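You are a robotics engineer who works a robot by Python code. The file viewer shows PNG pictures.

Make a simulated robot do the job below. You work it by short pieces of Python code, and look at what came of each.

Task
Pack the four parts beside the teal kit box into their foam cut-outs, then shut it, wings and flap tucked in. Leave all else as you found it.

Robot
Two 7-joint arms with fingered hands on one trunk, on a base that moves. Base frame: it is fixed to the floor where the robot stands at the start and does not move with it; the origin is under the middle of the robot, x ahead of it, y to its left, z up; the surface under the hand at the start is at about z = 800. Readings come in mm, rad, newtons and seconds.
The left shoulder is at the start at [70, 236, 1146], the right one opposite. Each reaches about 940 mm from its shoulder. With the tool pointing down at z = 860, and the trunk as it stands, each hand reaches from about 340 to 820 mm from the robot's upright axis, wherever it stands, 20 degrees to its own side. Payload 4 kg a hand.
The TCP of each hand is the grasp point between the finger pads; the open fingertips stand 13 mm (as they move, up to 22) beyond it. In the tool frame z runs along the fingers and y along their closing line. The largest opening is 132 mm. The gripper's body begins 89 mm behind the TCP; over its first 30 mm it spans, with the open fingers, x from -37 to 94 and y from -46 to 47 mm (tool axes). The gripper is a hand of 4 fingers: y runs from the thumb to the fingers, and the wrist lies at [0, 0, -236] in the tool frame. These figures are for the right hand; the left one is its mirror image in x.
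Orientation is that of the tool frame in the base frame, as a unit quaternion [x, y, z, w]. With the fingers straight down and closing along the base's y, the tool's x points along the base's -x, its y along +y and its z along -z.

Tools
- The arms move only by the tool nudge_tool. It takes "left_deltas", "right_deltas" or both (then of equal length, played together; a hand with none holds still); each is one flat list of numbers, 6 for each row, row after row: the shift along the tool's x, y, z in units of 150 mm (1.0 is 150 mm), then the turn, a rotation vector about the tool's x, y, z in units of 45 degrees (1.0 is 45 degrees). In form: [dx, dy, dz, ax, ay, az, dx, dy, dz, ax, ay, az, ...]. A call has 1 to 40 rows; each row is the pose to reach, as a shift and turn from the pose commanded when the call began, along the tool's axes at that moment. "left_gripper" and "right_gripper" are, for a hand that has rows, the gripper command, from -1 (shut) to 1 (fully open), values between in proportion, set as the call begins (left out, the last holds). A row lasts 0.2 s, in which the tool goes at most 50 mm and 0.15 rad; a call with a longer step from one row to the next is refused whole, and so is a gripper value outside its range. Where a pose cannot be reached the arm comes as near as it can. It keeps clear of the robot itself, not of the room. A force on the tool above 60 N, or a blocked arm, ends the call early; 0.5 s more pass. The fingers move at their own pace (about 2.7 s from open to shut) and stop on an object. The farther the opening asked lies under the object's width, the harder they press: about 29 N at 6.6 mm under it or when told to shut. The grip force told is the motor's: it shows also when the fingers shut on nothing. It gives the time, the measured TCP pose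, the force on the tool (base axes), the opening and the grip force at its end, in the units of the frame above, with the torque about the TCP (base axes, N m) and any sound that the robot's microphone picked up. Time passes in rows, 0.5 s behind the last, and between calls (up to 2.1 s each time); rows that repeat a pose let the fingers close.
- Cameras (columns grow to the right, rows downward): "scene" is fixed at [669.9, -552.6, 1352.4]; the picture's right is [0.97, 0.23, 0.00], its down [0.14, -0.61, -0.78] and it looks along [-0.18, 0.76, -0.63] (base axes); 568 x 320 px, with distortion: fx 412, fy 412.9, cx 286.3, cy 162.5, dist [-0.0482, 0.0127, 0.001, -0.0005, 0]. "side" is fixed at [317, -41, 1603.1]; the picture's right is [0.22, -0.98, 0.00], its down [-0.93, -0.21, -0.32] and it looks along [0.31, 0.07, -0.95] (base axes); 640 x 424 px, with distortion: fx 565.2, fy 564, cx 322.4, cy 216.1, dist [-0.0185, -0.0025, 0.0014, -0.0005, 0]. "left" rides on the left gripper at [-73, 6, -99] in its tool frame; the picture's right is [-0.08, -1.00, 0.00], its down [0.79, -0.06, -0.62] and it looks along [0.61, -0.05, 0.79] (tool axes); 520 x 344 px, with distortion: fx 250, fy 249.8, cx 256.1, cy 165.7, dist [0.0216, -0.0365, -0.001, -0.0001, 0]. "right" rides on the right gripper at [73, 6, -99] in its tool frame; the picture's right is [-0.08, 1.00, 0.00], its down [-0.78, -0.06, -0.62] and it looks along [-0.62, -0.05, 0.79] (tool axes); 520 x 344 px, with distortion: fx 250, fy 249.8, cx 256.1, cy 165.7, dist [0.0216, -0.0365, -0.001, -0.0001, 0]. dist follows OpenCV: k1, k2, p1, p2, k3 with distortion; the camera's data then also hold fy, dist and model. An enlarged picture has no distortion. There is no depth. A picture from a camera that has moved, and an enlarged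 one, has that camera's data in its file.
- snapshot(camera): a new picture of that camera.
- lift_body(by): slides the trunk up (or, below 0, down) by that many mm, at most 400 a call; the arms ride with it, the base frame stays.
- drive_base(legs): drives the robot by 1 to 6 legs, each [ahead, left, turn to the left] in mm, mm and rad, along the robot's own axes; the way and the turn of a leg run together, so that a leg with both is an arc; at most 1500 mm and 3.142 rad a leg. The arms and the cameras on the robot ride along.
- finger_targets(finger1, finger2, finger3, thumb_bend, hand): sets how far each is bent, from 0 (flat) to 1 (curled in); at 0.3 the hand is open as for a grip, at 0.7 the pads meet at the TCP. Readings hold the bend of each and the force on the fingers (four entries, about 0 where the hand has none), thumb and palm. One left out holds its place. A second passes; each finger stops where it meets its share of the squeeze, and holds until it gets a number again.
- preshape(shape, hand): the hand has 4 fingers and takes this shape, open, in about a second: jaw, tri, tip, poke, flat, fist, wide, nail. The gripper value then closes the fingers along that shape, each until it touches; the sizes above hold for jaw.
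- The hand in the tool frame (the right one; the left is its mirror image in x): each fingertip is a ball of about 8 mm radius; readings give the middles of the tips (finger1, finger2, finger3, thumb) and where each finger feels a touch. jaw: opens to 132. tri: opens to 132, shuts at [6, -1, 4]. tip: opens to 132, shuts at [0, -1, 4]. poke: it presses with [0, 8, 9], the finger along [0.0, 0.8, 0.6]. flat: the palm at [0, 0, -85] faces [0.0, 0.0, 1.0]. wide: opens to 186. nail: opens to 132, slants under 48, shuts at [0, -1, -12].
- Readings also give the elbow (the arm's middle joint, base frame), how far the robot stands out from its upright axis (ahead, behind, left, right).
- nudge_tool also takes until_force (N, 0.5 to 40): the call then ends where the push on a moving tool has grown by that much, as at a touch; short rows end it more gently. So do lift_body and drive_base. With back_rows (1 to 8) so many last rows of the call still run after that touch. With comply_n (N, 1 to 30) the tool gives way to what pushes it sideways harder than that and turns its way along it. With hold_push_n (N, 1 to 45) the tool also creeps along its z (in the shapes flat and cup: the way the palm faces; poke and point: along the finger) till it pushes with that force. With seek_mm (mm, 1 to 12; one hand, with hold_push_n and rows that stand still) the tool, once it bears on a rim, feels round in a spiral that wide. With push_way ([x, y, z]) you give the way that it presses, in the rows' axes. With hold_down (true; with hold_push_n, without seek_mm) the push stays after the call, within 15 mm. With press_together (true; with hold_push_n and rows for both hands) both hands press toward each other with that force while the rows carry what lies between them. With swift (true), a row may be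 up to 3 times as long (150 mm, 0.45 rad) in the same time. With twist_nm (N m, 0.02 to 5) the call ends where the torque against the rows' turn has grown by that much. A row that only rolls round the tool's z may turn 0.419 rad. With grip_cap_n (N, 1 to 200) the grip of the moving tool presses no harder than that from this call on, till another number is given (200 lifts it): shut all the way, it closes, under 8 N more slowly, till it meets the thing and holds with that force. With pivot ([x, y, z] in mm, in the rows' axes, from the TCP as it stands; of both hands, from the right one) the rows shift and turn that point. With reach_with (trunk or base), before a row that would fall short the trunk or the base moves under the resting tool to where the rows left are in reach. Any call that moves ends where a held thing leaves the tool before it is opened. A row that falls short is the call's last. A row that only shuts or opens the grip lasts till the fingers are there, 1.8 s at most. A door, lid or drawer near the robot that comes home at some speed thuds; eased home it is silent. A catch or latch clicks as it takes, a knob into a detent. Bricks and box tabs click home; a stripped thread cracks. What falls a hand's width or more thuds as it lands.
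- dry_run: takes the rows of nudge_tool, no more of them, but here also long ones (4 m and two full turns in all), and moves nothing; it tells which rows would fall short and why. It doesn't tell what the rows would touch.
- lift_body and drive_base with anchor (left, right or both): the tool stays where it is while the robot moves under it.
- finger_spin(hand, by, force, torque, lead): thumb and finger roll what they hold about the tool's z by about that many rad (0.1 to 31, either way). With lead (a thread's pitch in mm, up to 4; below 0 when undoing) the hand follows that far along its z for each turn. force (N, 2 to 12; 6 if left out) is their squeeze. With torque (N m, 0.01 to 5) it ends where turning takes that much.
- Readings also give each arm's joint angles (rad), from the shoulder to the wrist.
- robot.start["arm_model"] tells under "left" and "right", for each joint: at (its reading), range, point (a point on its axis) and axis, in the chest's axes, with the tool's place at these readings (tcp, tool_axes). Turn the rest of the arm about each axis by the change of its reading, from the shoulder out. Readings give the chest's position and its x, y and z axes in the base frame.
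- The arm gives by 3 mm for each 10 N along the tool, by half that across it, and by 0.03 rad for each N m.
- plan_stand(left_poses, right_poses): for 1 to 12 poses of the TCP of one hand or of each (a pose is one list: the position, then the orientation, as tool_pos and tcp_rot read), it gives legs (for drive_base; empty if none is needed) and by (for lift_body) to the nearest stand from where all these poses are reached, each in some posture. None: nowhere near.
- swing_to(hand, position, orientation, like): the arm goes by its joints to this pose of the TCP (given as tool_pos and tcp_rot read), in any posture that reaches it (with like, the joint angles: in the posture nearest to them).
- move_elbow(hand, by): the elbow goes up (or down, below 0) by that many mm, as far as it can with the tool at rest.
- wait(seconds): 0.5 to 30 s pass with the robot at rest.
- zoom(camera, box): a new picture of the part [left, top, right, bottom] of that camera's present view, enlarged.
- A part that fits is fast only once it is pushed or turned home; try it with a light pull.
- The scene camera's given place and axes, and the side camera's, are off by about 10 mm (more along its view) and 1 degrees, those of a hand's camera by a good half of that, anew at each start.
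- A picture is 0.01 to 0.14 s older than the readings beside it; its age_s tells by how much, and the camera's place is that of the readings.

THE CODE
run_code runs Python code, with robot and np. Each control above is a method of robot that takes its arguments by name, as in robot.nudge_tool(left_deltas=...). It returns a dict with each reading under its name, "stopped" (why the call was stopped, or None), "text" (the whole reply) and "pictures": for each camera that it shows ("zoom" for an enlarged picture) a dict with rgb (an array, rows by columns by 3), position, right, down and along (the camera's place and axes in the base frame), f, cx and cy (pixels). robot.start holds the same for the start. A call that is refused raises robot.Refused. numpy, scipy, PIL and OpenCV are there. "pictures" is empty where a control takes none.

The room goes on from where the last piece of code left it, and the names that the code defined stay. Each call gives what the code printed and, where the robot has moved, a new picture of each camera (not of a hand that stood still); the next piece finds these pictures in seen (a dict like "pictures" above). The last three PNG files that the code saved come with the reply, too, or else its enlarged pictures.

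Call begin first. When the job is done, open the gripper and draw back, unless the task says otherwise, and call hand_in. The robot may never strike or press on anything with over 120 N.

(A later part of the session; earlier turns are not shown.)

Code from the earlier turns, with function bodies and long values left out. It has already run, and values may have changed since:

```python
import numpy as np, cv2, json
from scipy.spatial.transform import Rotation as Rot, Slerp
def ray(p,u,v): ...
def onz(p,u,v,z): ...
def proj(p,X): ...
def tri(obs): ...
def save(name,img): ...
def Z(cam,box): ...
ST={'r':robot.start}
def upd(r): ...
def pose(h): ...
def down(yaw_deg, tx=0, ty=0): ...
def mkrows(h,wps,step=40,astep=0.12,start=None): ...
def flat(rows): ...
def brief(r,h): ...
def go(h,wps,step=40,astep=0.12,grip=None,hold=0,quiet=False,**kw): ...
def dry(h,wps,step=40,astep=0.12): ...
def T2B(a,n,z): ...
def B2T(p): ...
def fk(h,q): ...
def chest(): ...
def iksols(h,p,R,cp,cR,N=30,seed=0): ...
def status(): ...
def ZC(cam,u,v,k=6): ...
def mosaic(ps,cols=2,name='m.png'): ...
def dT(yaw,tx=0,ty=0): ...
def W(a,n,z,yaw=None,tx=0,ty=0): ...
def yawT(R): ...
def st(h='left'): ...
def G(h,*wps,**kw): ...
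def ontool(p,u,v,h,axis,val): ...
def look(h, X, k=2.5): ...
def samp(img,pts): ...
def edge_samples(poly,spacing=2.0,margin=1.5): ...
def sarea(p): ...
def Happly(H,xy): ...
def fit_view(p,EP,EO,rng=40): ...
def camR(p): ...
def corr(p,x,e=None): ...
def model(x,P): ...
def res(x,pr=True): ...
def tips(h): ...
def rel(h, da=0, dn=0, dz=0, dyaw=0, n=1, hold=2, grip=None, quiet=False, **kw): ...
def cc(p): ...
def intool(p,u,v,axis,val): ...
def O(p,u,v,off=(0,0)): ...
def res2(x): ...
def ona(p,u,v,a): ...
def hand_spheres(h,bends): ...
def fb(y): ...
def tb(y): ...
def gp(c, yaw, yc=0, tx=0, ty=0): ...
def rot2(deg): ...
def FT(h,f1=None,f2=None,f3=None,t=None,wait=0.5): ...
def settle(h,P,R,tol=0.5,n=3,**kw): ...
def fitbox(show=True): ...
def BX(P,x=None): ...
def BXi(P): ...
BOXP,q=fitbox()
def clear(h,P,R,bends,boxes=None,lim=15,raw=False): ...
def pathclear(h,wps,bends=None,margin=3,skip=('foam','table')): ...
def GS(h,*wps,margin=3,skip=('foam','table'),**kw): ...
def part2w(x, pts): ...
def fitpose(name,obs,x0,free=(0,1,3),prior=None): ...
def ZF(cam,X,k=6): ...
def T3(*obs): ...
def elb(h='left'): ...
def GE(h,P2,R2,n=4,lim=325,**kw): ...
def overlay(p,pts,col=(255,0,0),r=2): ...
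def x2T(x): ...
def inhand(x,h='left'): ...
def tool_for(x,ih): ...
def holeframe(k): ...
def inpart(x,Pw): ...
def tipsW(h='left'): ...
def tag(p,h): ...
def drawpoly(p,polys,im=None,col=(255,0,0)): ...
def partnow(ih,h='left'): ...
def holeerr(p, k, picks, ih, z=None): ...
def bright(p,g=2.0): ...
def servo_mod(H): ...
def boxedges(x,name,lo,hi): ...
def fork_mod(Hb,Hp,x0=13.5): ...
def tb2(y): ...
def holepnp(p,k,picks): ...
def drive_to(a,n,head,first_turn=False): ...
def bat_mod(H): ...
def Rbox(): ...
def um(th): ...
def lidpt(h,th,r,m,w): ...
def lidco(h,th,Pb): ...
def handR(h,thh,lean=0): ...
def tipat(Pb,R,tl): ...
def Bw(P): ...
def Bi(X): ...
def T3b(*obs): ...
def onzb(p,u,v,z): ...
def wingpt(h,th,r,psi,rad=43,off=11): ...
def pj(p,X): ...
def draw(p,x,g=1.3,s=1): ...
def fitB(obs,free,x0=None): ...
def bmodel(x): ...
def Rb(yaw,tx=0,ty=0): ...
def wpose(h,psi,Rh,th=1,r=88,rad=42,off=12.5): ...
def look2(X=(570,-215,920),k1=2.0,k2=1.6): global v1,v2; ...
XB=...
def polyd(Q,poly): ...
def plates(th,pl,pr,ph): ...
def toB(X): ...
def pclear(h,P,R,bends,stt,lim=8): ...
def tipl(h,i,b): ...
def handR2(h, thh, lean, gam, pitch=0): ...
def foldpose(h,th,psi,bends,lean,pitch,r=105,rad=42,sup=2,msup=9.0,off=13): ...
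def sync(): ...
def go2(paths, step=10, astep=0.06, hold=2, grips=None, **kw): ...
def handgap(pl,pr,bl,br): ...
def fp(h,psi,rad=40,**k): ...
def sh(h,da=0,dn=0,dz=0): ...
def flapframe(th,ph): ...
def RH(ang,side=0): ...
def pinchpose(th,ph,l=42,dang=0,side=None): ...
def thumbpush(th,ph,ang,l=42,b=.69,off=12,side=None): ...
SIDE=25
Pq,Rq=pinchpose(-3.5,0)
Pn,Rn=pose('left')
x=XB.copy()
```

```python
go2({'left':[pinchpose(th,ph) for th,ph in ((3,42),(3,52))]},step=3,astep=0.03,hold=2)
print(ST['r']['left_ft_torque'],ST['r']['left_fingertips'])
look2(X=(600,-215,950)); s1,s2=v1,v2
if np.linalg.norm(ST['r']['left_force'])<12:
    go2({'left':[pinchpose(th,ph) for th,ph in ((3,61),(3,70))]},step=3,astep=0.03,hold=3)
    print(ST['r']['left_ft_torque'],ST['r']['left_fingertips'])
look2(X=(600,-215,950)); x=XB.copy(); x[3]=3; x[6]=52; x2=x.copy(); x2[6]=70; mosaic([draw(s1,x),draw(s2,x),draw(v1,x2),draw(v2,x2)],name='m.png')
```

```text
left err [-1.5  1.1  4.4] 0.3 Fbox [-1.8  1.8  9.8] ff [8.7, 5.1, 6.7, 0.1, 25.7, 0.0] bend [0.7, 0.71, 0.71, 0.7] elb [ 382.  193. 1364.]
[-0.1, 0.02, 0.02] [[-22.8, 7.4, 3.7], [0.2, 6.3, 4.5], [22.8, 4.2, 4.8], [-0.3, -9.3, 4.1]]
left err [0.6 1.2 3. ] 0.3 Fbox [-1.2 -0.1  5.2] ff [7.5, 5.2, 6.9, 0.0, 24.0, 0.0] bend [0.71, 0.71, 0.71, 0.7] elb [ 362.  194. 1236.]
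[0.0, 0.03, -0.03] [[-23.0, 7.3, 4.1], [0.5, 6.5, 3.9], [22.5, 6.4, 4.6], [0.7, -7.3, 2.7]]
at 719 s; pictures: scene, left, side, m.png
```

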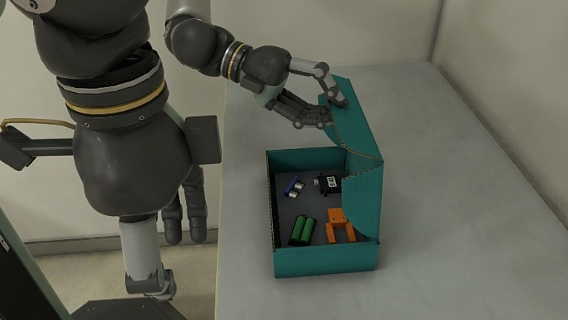

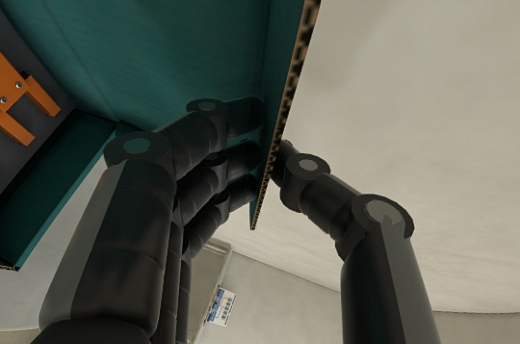

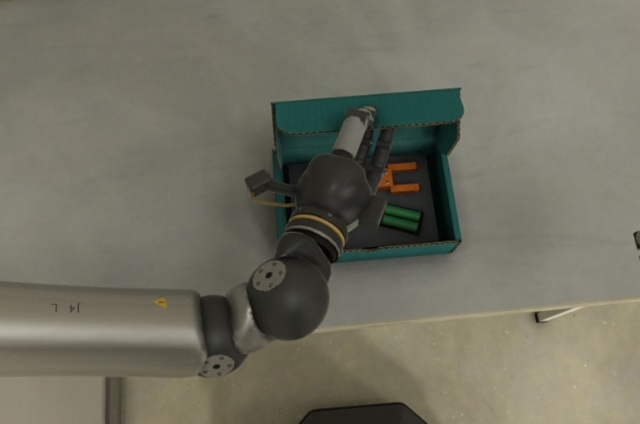

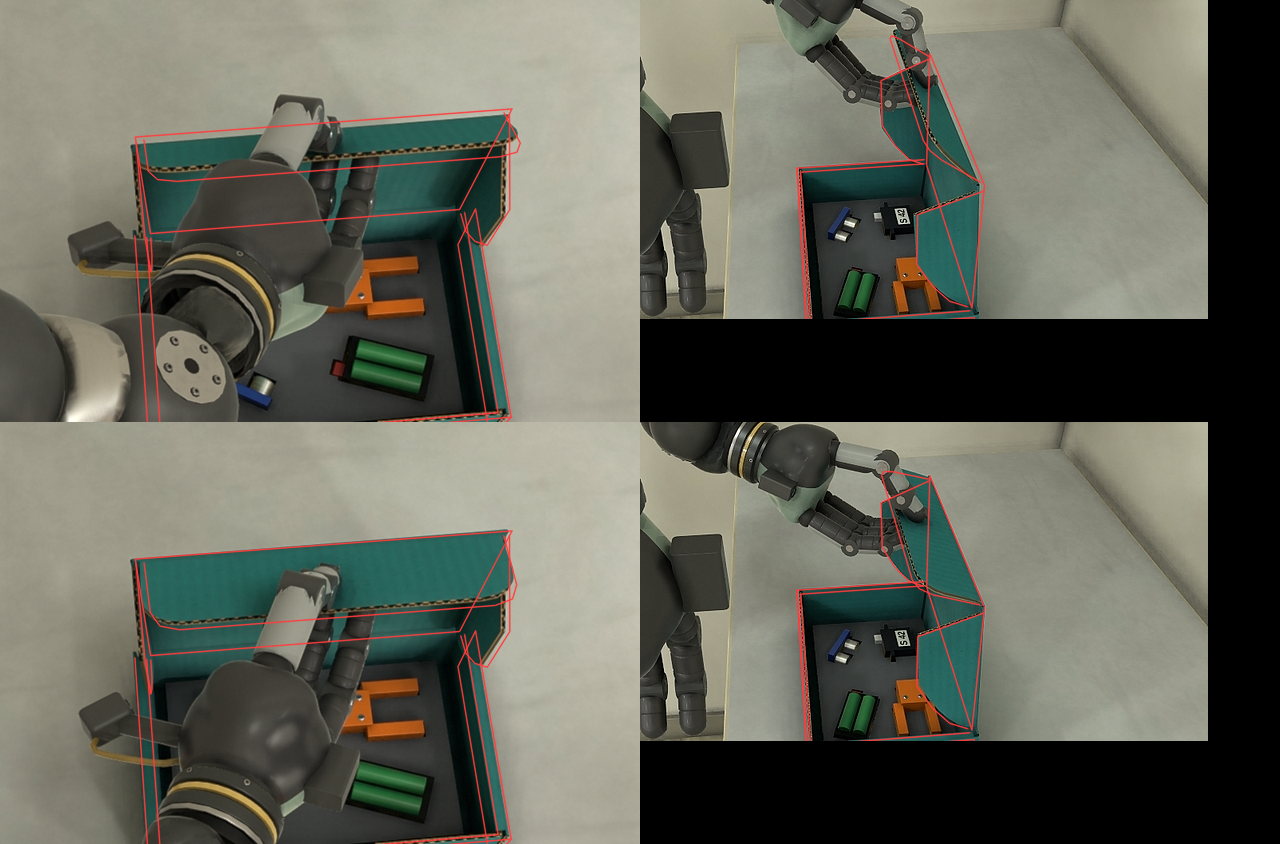

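```python
go2({'left':[pinchpose(3,77,dang=-7),pinchpose(3,85,dang=-15)]},step=3,astep=0.03,hold=2)
FT('left',0.3,0.3,0.3,None,wait=2)
r=ST['r']; tl=np.array(r['left_fingertips'][3]); P,R=pose('left')
C,e,nr=flapframe(3,85); d=toB(P+R.apply(tl))[0]-C; print('thumb l,off',d@e,d@nr,d[1], r['left_force'])
bt=r['left_bend'][3]
def thumbpush(th,ph,ang,l=42,off=11):
    C,e,nr=flapframe(th,ph); R=RH(ang,SIDE); return (Bw(C+l*e+off*nr)-R.apply(tl),R)
go2({'left':[thumbpush(3,ph,73) for ph in (90,100,110)]},step=3,astep=0.03,hold=3)
look2(X=(600,-215,950)); x=XB.copy(); x[3]=3; x[6]=108; mosaic([draw(v1,x),draw(v2,x)],name='m.png')
```

```text
left err [0.  2.1 5.2] 0.2 Fbox [-2.4  1.   7.8] ff [4.3, 4.2, 9.7, 0.0, 26.1, 0.1] bend [0.71, 0.7, 0.7, 0.7] elb [ 352.  200. 1218.]
bend [0.3, 0.31, 0.3, 0.7] tips [[-23.1, 73.5, 5.7], [0.2, 71.9, 6.3], [22.9, 73.2, 5.7], [0.5, -10.8, 4.4]] ff [0.0, 0.0, 0.1, 0.0, 3.9, 0.1] touch [None, None, None, [-1.2, -4.0, 5.6]] F [-1.1  0.1  2.7]
thumb l,off 39.88756343384625 12.061036075920411 0.886604307358482 [-1.1, -0.3, 2.7]
left err [0.7 1.1 2.8] 0.4 Fbox [-0.9 -0.3  3.8] ff [0.0, 0.1, 0.1, 0.0, 4.0, 0.0] bend [0.3, 0.31, 0.3, 0.69] elb [ 351.  193. 1204.]
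at 726 s; pictures: scene, left, side, m.png
```

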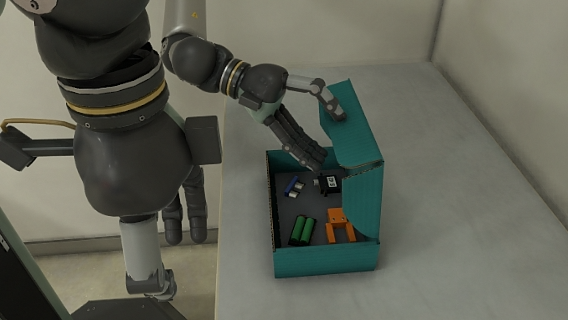

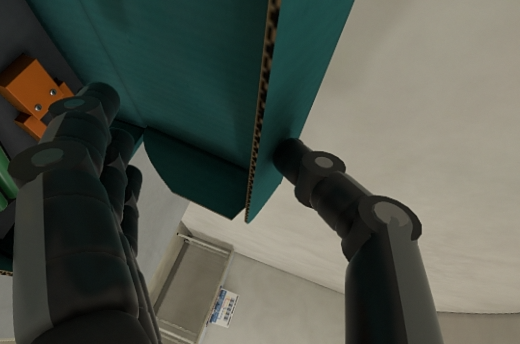

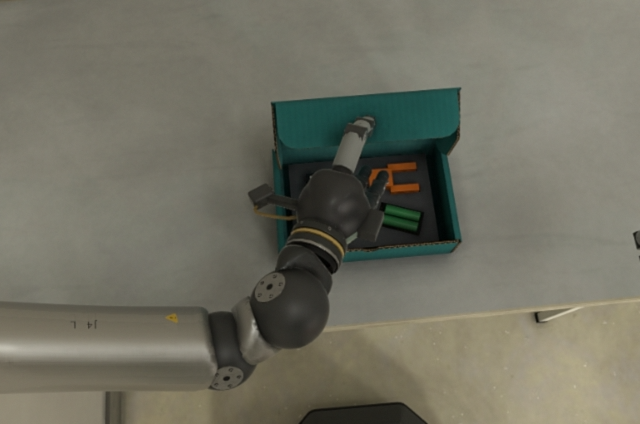

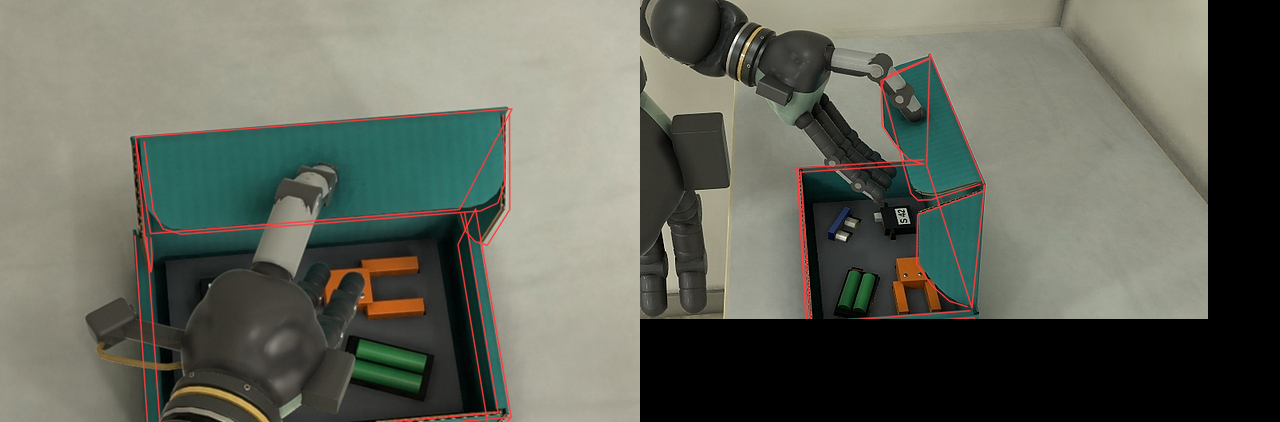

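```python
go2({'left':[thumbpush(3,ph,73) for ph in (118,)]},step=2,astep=0.03,hold=3)
if ST['r']['left_finger forces'][4]<6: go2({'left':[thumbpush(3,ph,73) for ph in (128,)]},step=2,astep=0.03,hold=3)
v3=ZF('side',T2B(600,-115,1000),5); v4=ZF('side',T2B(600,-325,1000),5); v2=ZF('scene',T2B(590,-280,980),3)
x=XB.copy(); x[3]=3; x[6]=123; mosaic([bright(v3,1.5),bright(v4,1.5),draw(v2,x),bright(v2,1.5)],name='m.png')
```

```text
left err [0.2 1.  2.3] 0.4 Fbox [-0.3  1.9  3.3] ff [0.0, 0.0, 0.0, 0.0, 3.4, 0.1] bend [0.3, 0.31, 0.3, 0.4] elb [ 349.  194. 1200.]
left err [0.5 2.4 2.4] 0.4 Fbox [-1.2  0.9  3.5] ff [0.0, 0.0, 0.1, 0.1, 3.2, 0.0] bend [0.3, 0.31, 0.3, 0.38] elb [ 348.  192. 1200.]
at 729 s; pictures: scene, left, side, m.png
```

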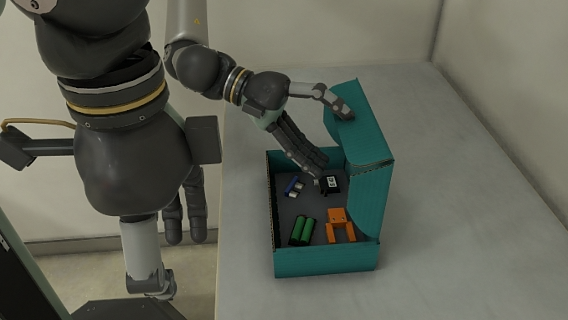

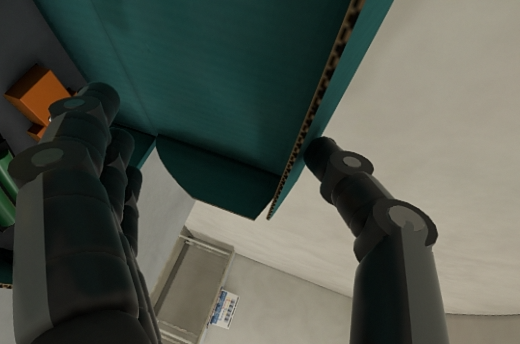

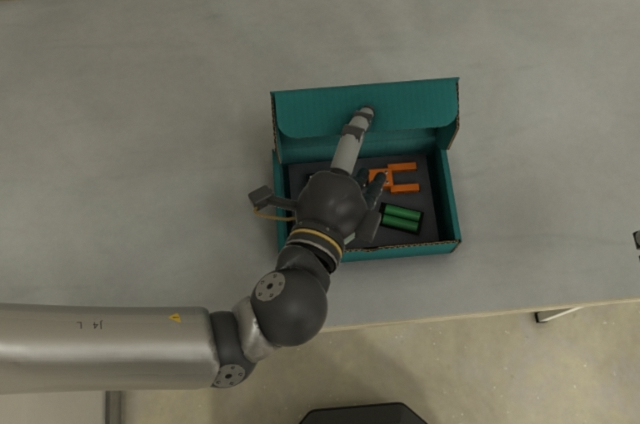

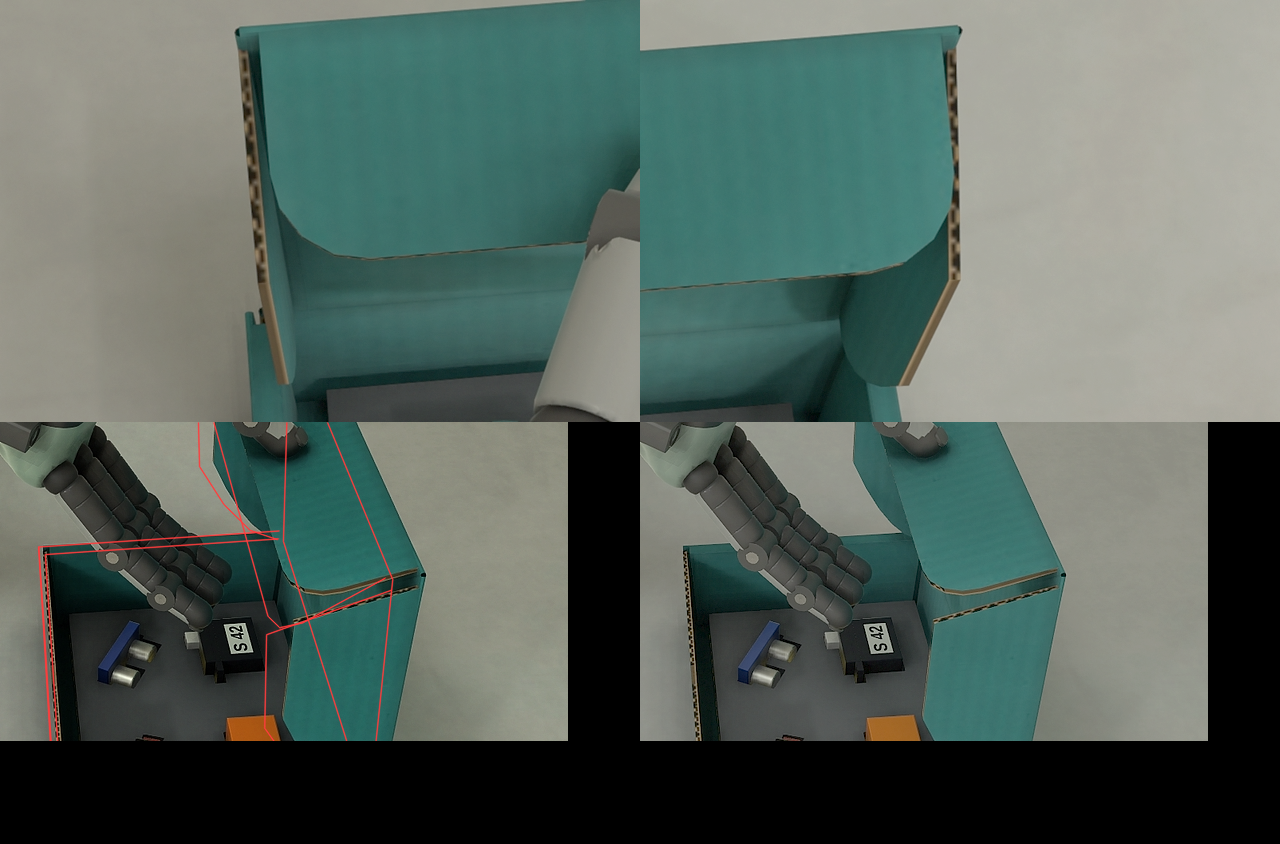

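```python
r=ST['r']; print(r['left_fingertips'],r['left_bend']); print([l for l in r['text'].split('\n') if 'touch' in l.lower()][:2])
x=fitB([(v2,'Rtip',(294,199)),(v2,'Rknee',(283,297)),(v2,'Rlid',(424,153)),(v4,'Rtip',(316,280)),(v4,'Rknee',(265,385)),(v3,'Ltip',(262,281)),(v3,'Lknee',(284,383)),(v3,'Llid',(238,31)),(v4,'Rlid',(320,30)),(v3,'Lf3',(365,258)),(v4,'Rf3',(225,272)),(v2,'Rf3',(291,148))],[0,1,2,3,4,5,6],x)
P,R=pose('left'); tl2=np.array(r['left_fingertips'][3])
BOXP[:]=x[:3]; XB=x.copy()
C,e,nr=flapframe(x[3],x[6]); d=toB(P+R.apply(tl2))[0]-C; print('thumb l,off',d@e,d@nr,d[1])
mosaic([draw(v3,x),draw(v4,x),draw(v2,x)],name='m.png')
```

```text
[[-23.1, 73.5, 5.7], [0.2, 71.9, 6.3], [22.9, 73.2, 5.7], [-0.4, -31.6, 8.6]] [0.3, 0.31, 0.3, 0.38]
['left_touch: [-, -, -, [-2.3, -24.8, 12.8]]']
x [  5.1   4.6  -0.4  -1.2  91.9  93.2 107.3] res [  0.9   0.1  -0.9  -2.9   1.4  -2.7   1.   -4.4  -0.1  -1.2   2.4  -3.2  -3.1  -0.9  -3.7  -4.6  -3.1  -3.7 -14.5   7.4  20.    4.1  -8.5  10.3]
thumb l,off 40.815964827285605 13.505514871100237 -1.21337654365675
at 729 s; pictures: m.png
```

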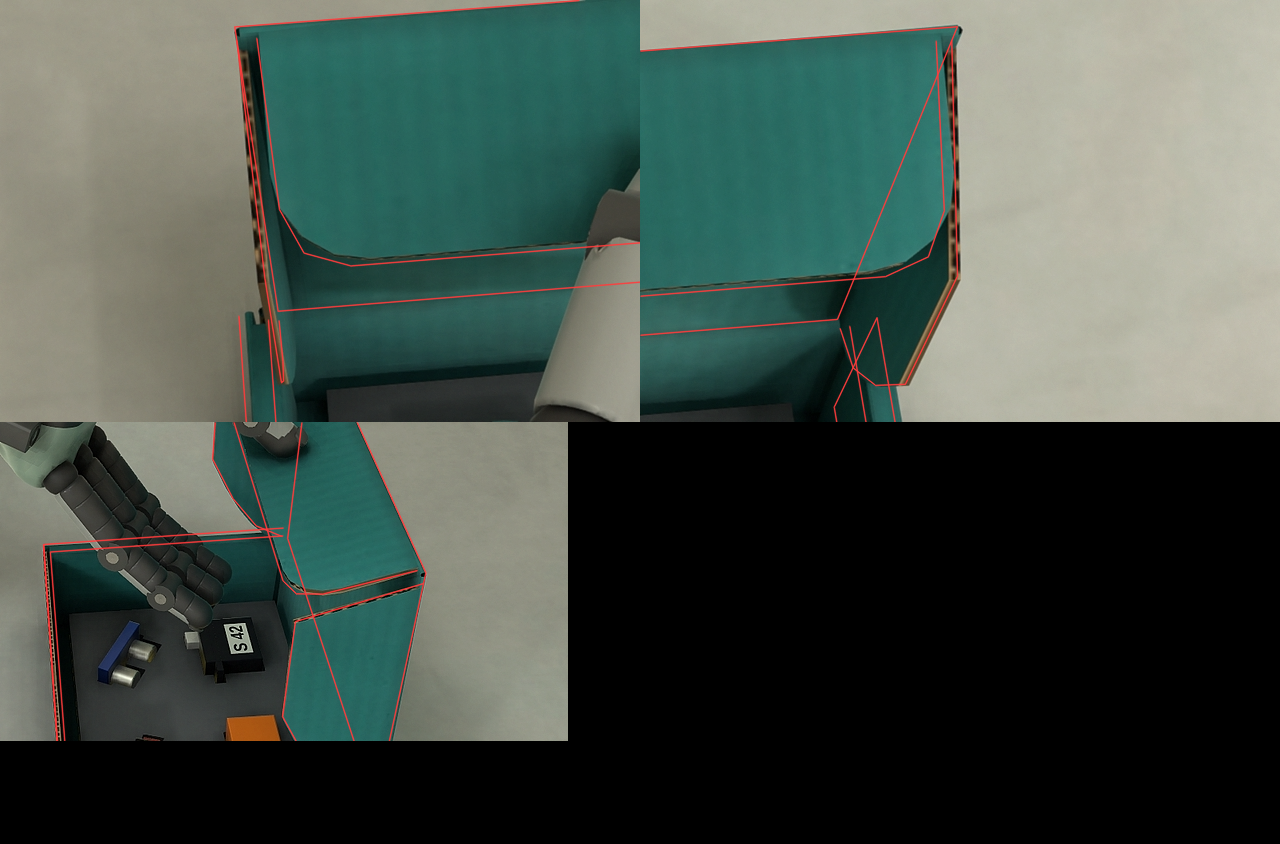

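```python
XB[:3]=[3.6,2.8,-0.6]; BOXP[:]=XB[:3]
FT('left',None,None,None,0.69,wait=1.5)
v3=ZF('side',T2B(600,-115,1000),5); v4=ZF('side',T2B(600,-325,1000),5); v2=ZF('scene',T2B(590,-280,980),3); v1=ZF('side',T2B(560,-217,900),2)
x=XB.copy(); x[3]=1; x[6]=123; mosaic([draw(v3,x),draw(v4,x),draw(v2,x),draw(v1,x)],name='m.png')
```

```text
bend [0.3, 0.3, 0.3, 0.4] tips [[-23.1, 73.5, 5.7], [0.3, 74.0, 4.8], [23.5, 74.0, 5.0], [0.0, -55.5, 2.1]] ff [0.1, 0.0, 0.0, 0.0, 0.0, 0.1] touch None F [-0.3 -0.2  0.1]
at 732 s; pictures: scene, left, side, m.png
```

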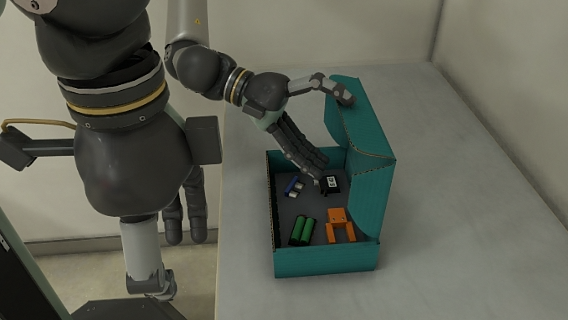

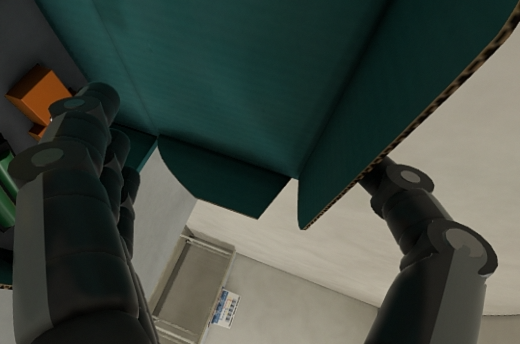

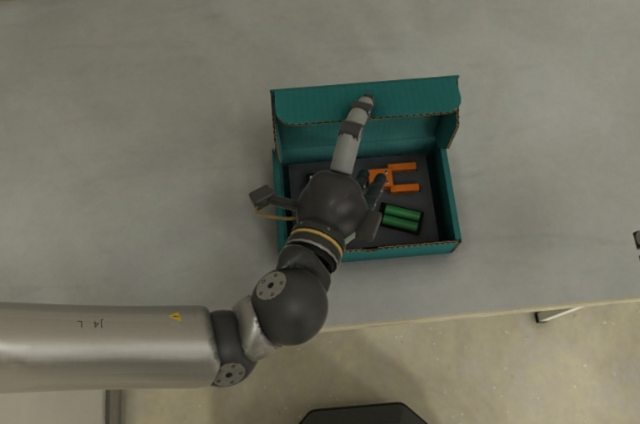

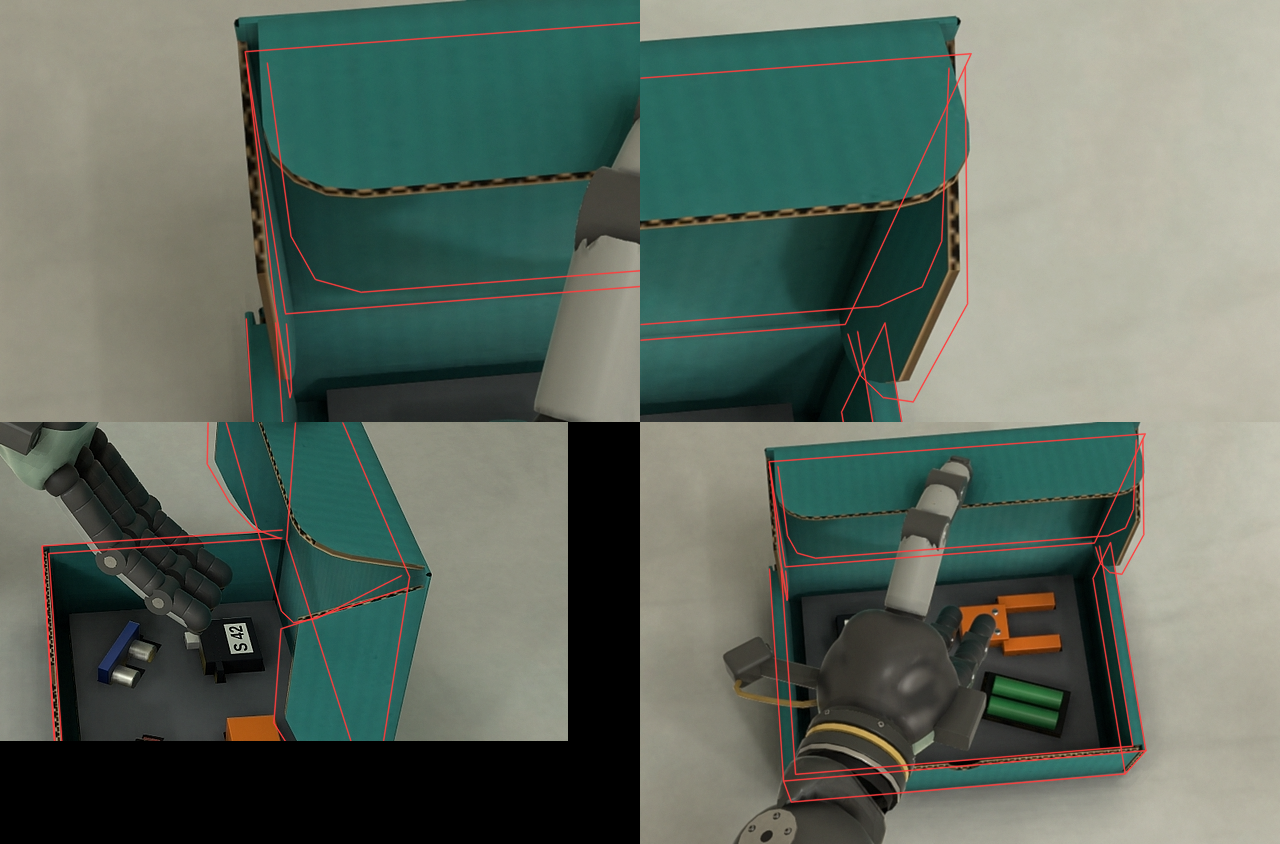

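```python
x=fitB([(v2,'Rtip',(297,196)),(v2,'Rknee',(287,294)),(v2,'Rlid',(429,153)),(v4,'Rtip',(314,270)),(v4,'Rknee',(265,379)),(v3,'Ltip',(261,271)),(v3,'Llid',(237,22)),(v4,'Rlid',(319,21)),(v3,'Lf3',(335,192)),(v4,'Rf3',(255,204)),(v1,'FRt',(1143-640,747-422)),(v1,'BLt',(771-640,568-422)),(v2,'FLt',(43,124))],[0,1,2,3,4,5,6],x)
XB=x.copy(); BOXP[:]=x[:3]
sync()
go2({'left':[sh('left',0,0,8)]},step=4,hold=6,grips={'left':0.4},grip_cap_n=40)
r=ST['r']; tl=np.array(r['left_fingertips'][3]); P,R=pose('left'); print(r['left_fingertips'])
C,e,nr=flapframe(x[3],x[6]); d=toB(P+R.apply(tl))[0]-C; print('thumb l,off',d@e,d@nr,d[1])
path=[thumbpush(0,ph,70) for ph in (75,90,110,135)]
dry('left',path)
for ph,p_ in zip((75,90,110,135),path): print(ph,pclear('left',*p_,[.42]*4,(0,90,93,ph),12), clear('left',*p_,[.42]*4,boxes={'foam':([477,-334,800],[629,-101,837])},lim=60))
```

```text
x [  5.5   1.2  -0.5  -1.7  87.6  97.1 161.9] res [  1.8   1.7  -2.4  -1.2   2.5   2.2   1.2  -1.6  -1.5  -0.   -0.   -0.4  11.4  -3.8  11.   -1.7  24.1   4.7 -51.7   9.2   4.5   0.   -0.2  -1.9   1.3   1. ]
left err [0.6 0.1 0.7] 0.0 Fbox [ 0.1 -0.1  0. ] ff [0.0, 0.0, 0.0, 0.0, 0.1, 0.1] bend [0.42, 0.42, 0.42, 0.43] elb [ 348.  192. 1204.]
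[[-22.7, 53.9, 5.0], [0.5, 53.9, 5.9], [23.2, 53.9, 6.7], [-0.2, -55.7, 4.6]]
thumb l,off -15.711433603908521 49.02795407981883 4.152852894071287
every row is in reach
left fingertips at the last pose, as now bent (base frame): [[606.0, -11.0, 889.0], [605.0, -33.0, 892.0], [602.0, -56.0, 896.0], [638.0, -21.0, 996.0]]
75 {'flap/th': 3.4, 'flap/thtip': -1.2} []
90 {'flap/th': 8.4, 'flap/thtip': -1.1} []
110 {'flap/thtip': -0.8} []
135 {'flap/thtip': -0.6} [('foam/f1', 45.4), ('foam/f1tip', 42.3), ('foam/f2', 48.7), ('foam/f2tip', 45.6), ('foam/f3', 52.1), ('foam/f3tip', 49.0)]
at 734 s; pictures: scene, left, side
```

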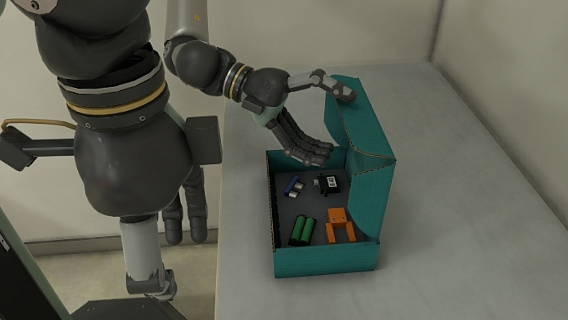

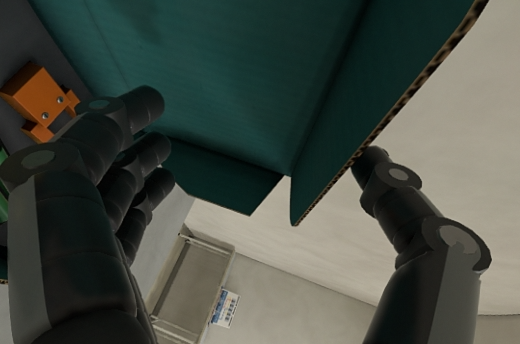

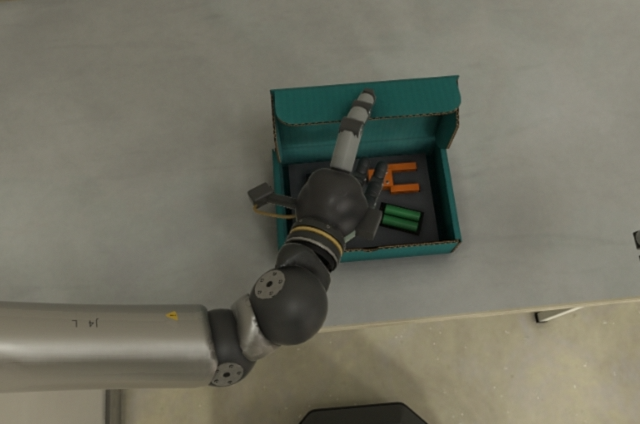

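```python
x[6]=70
x=fitB([(v2,'Rtip',(297,196)),(v2,'Rknee',(287,294)),(v2,'Rlid',(429,153)),(v4,'Rtip',(314,270)),(v4,'Rknee',(265,379)),(v3,'Ltip',(261,271)),(v3,'Llid',(237,22)),(v4,'Rlid',(319,21)),(v3,'Lf3',(345,192)),(v4,'Rf3',(240,204)),(v1,'FRt',(1143-640,747-422)),(v1,'BLt',(771-640,568-422)),(v2,'FLt',(43,124))],[0,1,2,3,4,5,6],x)
XB=x.copy(); BOXP[:]=x[:3]
C,e,nr=flapframe(x[3],x[6]); d=toB(P+R.apply(tl))[0]-C; print('thumb l,off',d@e,d@nr,d[1])
if 60<x[6]<85:
    go2({'left':[thumbpush(x[3],x[6],66,l=43,off=19),thumbpush(x[3],x[6],66,l=43,off=12)]+[thumbpush(th,ph,66,l=l) for th,ph,l in ((-1,88,42),(0,100,42),(1,112,42))]},step=3,astep=0.03,hold=3)
    print(ST['r']['left_fingertips'])
v2=ZF('scene',T2B(590,-280,980),3); v1=ZF('side',T2B(560,-217,900),2)
x=XB.copy(); x[3]=0; x[6]=108; mosaic([draw(v2,x),draw(v1,x)],name='m.png')
```

```text
x [ 5.4  5.9 -0.5 -2.  92.5 92.2 77. ] res [ 1.6  1.3 -3.1 -1.5  0.3 -4.5  1.3 -1.7 -1.2  0.8 -0.3 -2.6 -7.9 -4.5 -8.  -1.6 -6.4  4.3 27.2  3.  -2.3  1.  -6.5 -1.4  0.9 -3.4]
thumb l,off 48.01212284076587 19.66532294461587 -0.5144176211264835
left err [ 0.5 -1.4  3.2] 0.5 Fbox [-0.6 -0.5  4.2] ff [0.0, 0.0, 0.0, 0.1, 4.4, 0.1] bend [0.42, 0.42, 0.42, 0.42] elb [ 343.  197. 1201.]
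[[-22.7, 53.9, 5.0], [0.5, 53.9, 5.9], [23.2, 53.9, 6.7], [0.1, -56.9, 2.5]]
at 739 s; pictures: scene, left, side, m.png
```

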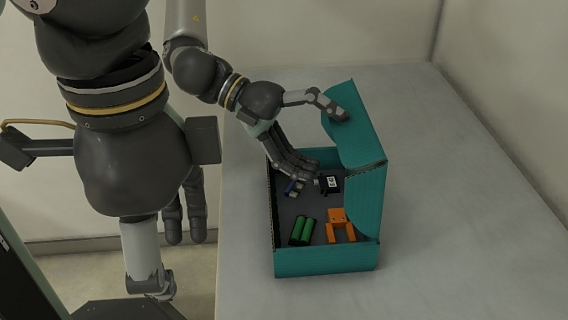

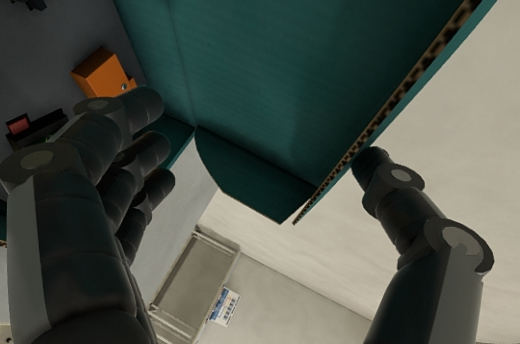

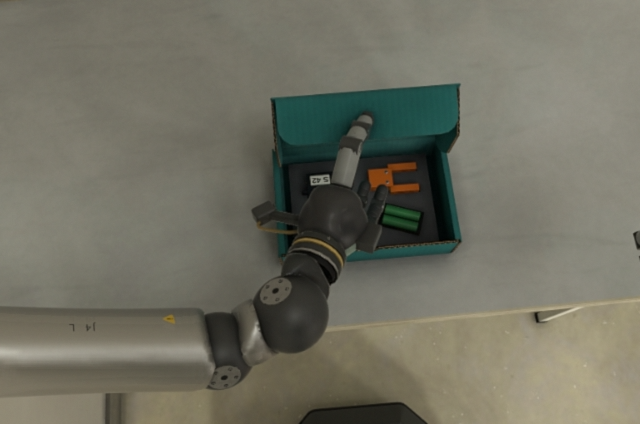

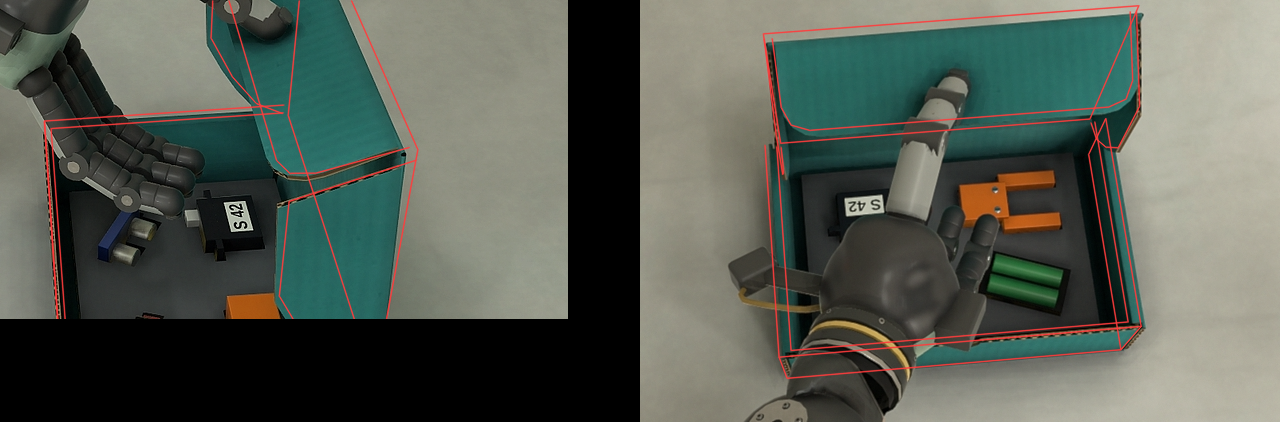

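```python
XB[:3]=[3.6,2.8,-0.6]; BOXP[:]=XB[:3]
tl=np.array([0,-55.7,4.6])
go2({'left':[thumbpush(1,122,66,l=41)]},step=2,astep=0.03,hold=3)
if ST['r']['left_finger forces'][4]<6: go2({'left':[thumbpush(1,131,66,l=41)]},step=2,astep=0.03,hold=3)
if ST['r']['left_finger forces'][4]<6: go2({'left':[thumbpush(1,139,66,l=41)]},step=2,astep=0.03,hold=3)
print(ST['r']['left_fingertips'])
v2=ZF('scene',T2B(590,-280,980),3); v1=ZF('side',T2B(560,-217,900),2); v3=ZF('side',T2B(600,-115,1000),5); v4=ZF('side',T2B(600,-325,1000),5)
x=XB.copy(); x[3]=0; x[6]=130; mosaic([draw(v2,x),draw(v1,x),draw(v3,x),draw(v4,x)],name='m.png')
```

```text
left err [-0.4  1.1  2.9] 0.8 Fbox [-1.8  2.5  5.4] ff [0.0, 0.1, 0.1, 0.0, 5.2, 0.1] bend [0.42, 0.42, 0.42, 0.42] elb [ 345.  196. 1198.]
left err [-0.1 -2.   4.6] 0.9 Fbox [-0.9  1.   5.2] ff [0.0, 0.0, 0.0, 0.0, 5.7, 0.0] bend [0.42, 0.42, 0.42, 0.42] elb [ 347.  194. 1192.]
left err [ 0.  -0.5  4.3] 0.7 Fbox [-1.3 -0.8  5.6] ff [0.0, 0.1, 0.0, 0.0, 4.6, 0.1] bend [0.42, 0.42, 0.42, 0.43] elb [ 346.  190. 1196.]
[[-22.7, 53.9, 5.0], [0.5, 53.9, 5.9], [23.2, 53.9, 6.7], [0.3, -54.6, 3.9]]
at 743 s; pictures: scene, left, side, m.png
```

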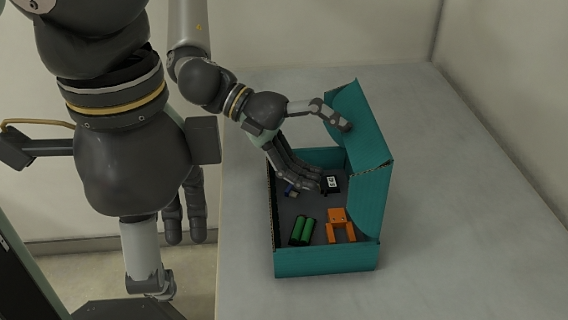

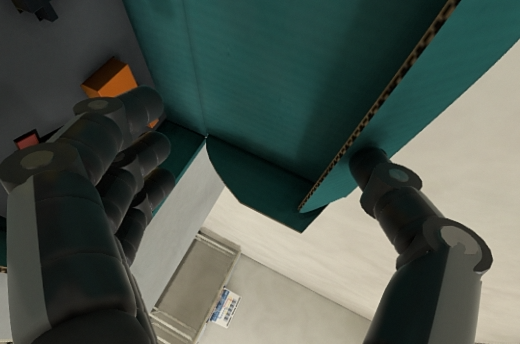

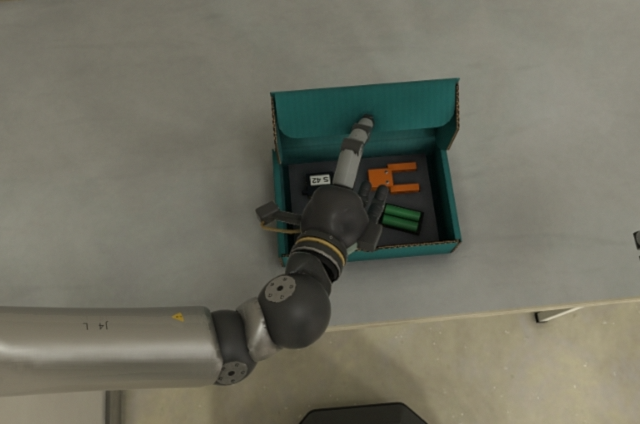

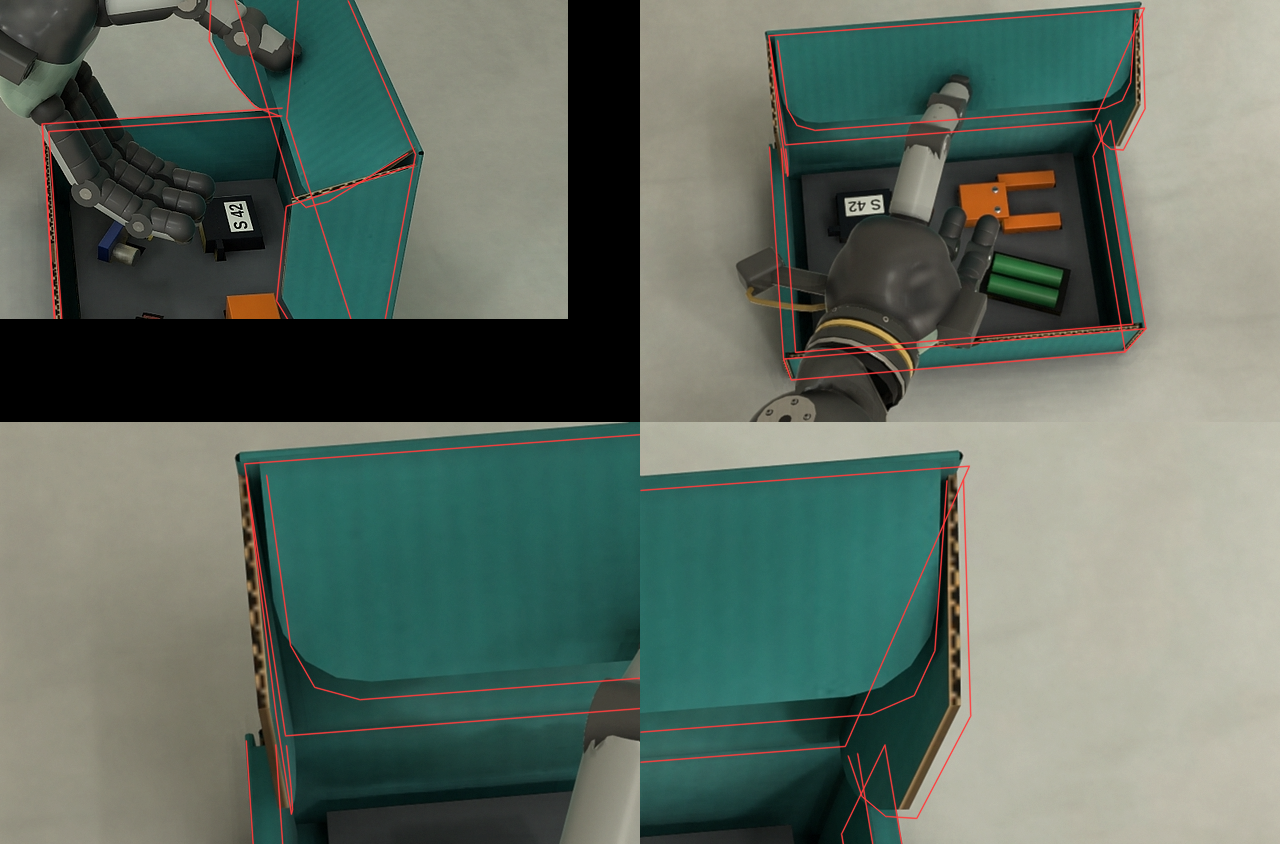

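```python
go2({'left':[thumbpush(0,ph,66,l=42) for ph in (125,110,95,80)]+[thumbpush(0,80,66,l=42,off=25)]},step=4,astep=0.03,hold=2)
go2({'left':[sh('left',-60,10,15),sh('left',-110,70,40)]},step=20,hold=2)
v2=ZF('scene',T2B(590,-300,980),3.5); v1=ZF('side',T2B(560,-217,900),2); v3=ZF('side',T2B(600,-115,1000),5); v4=ZF('side',T2B(600,-325,1000),5)
x=XB.copy(); x[3]=-1; x[6]=92; mosaic([draw(v2,x),draw(v1,x),draw(v3,x),draw(v4,x)],name='m.png')
```

```text
left err [-0.1 -0.4  1.6] 0.2 Fbox [ 0.2  1.  -0.4] ff [0.0, 0.0, 0.0, 0.0, 0.0, 0.1] bend [0.42, 0.42, 0.42, 0.42] elb [ 352.  210. 1223.]
left err [ 1.2 -1.1  2.4] 0.2 Fbox [-0.1 -0.5  0.7] ff [0.0, 0.0, 0.1, 0.1, 0.0, 0.0] bend [0.42, 0.42, 0.42, 0.42] elb [ 276.  272. 1196.]
at 750 s; pictures: scene, left, side, m.png
```

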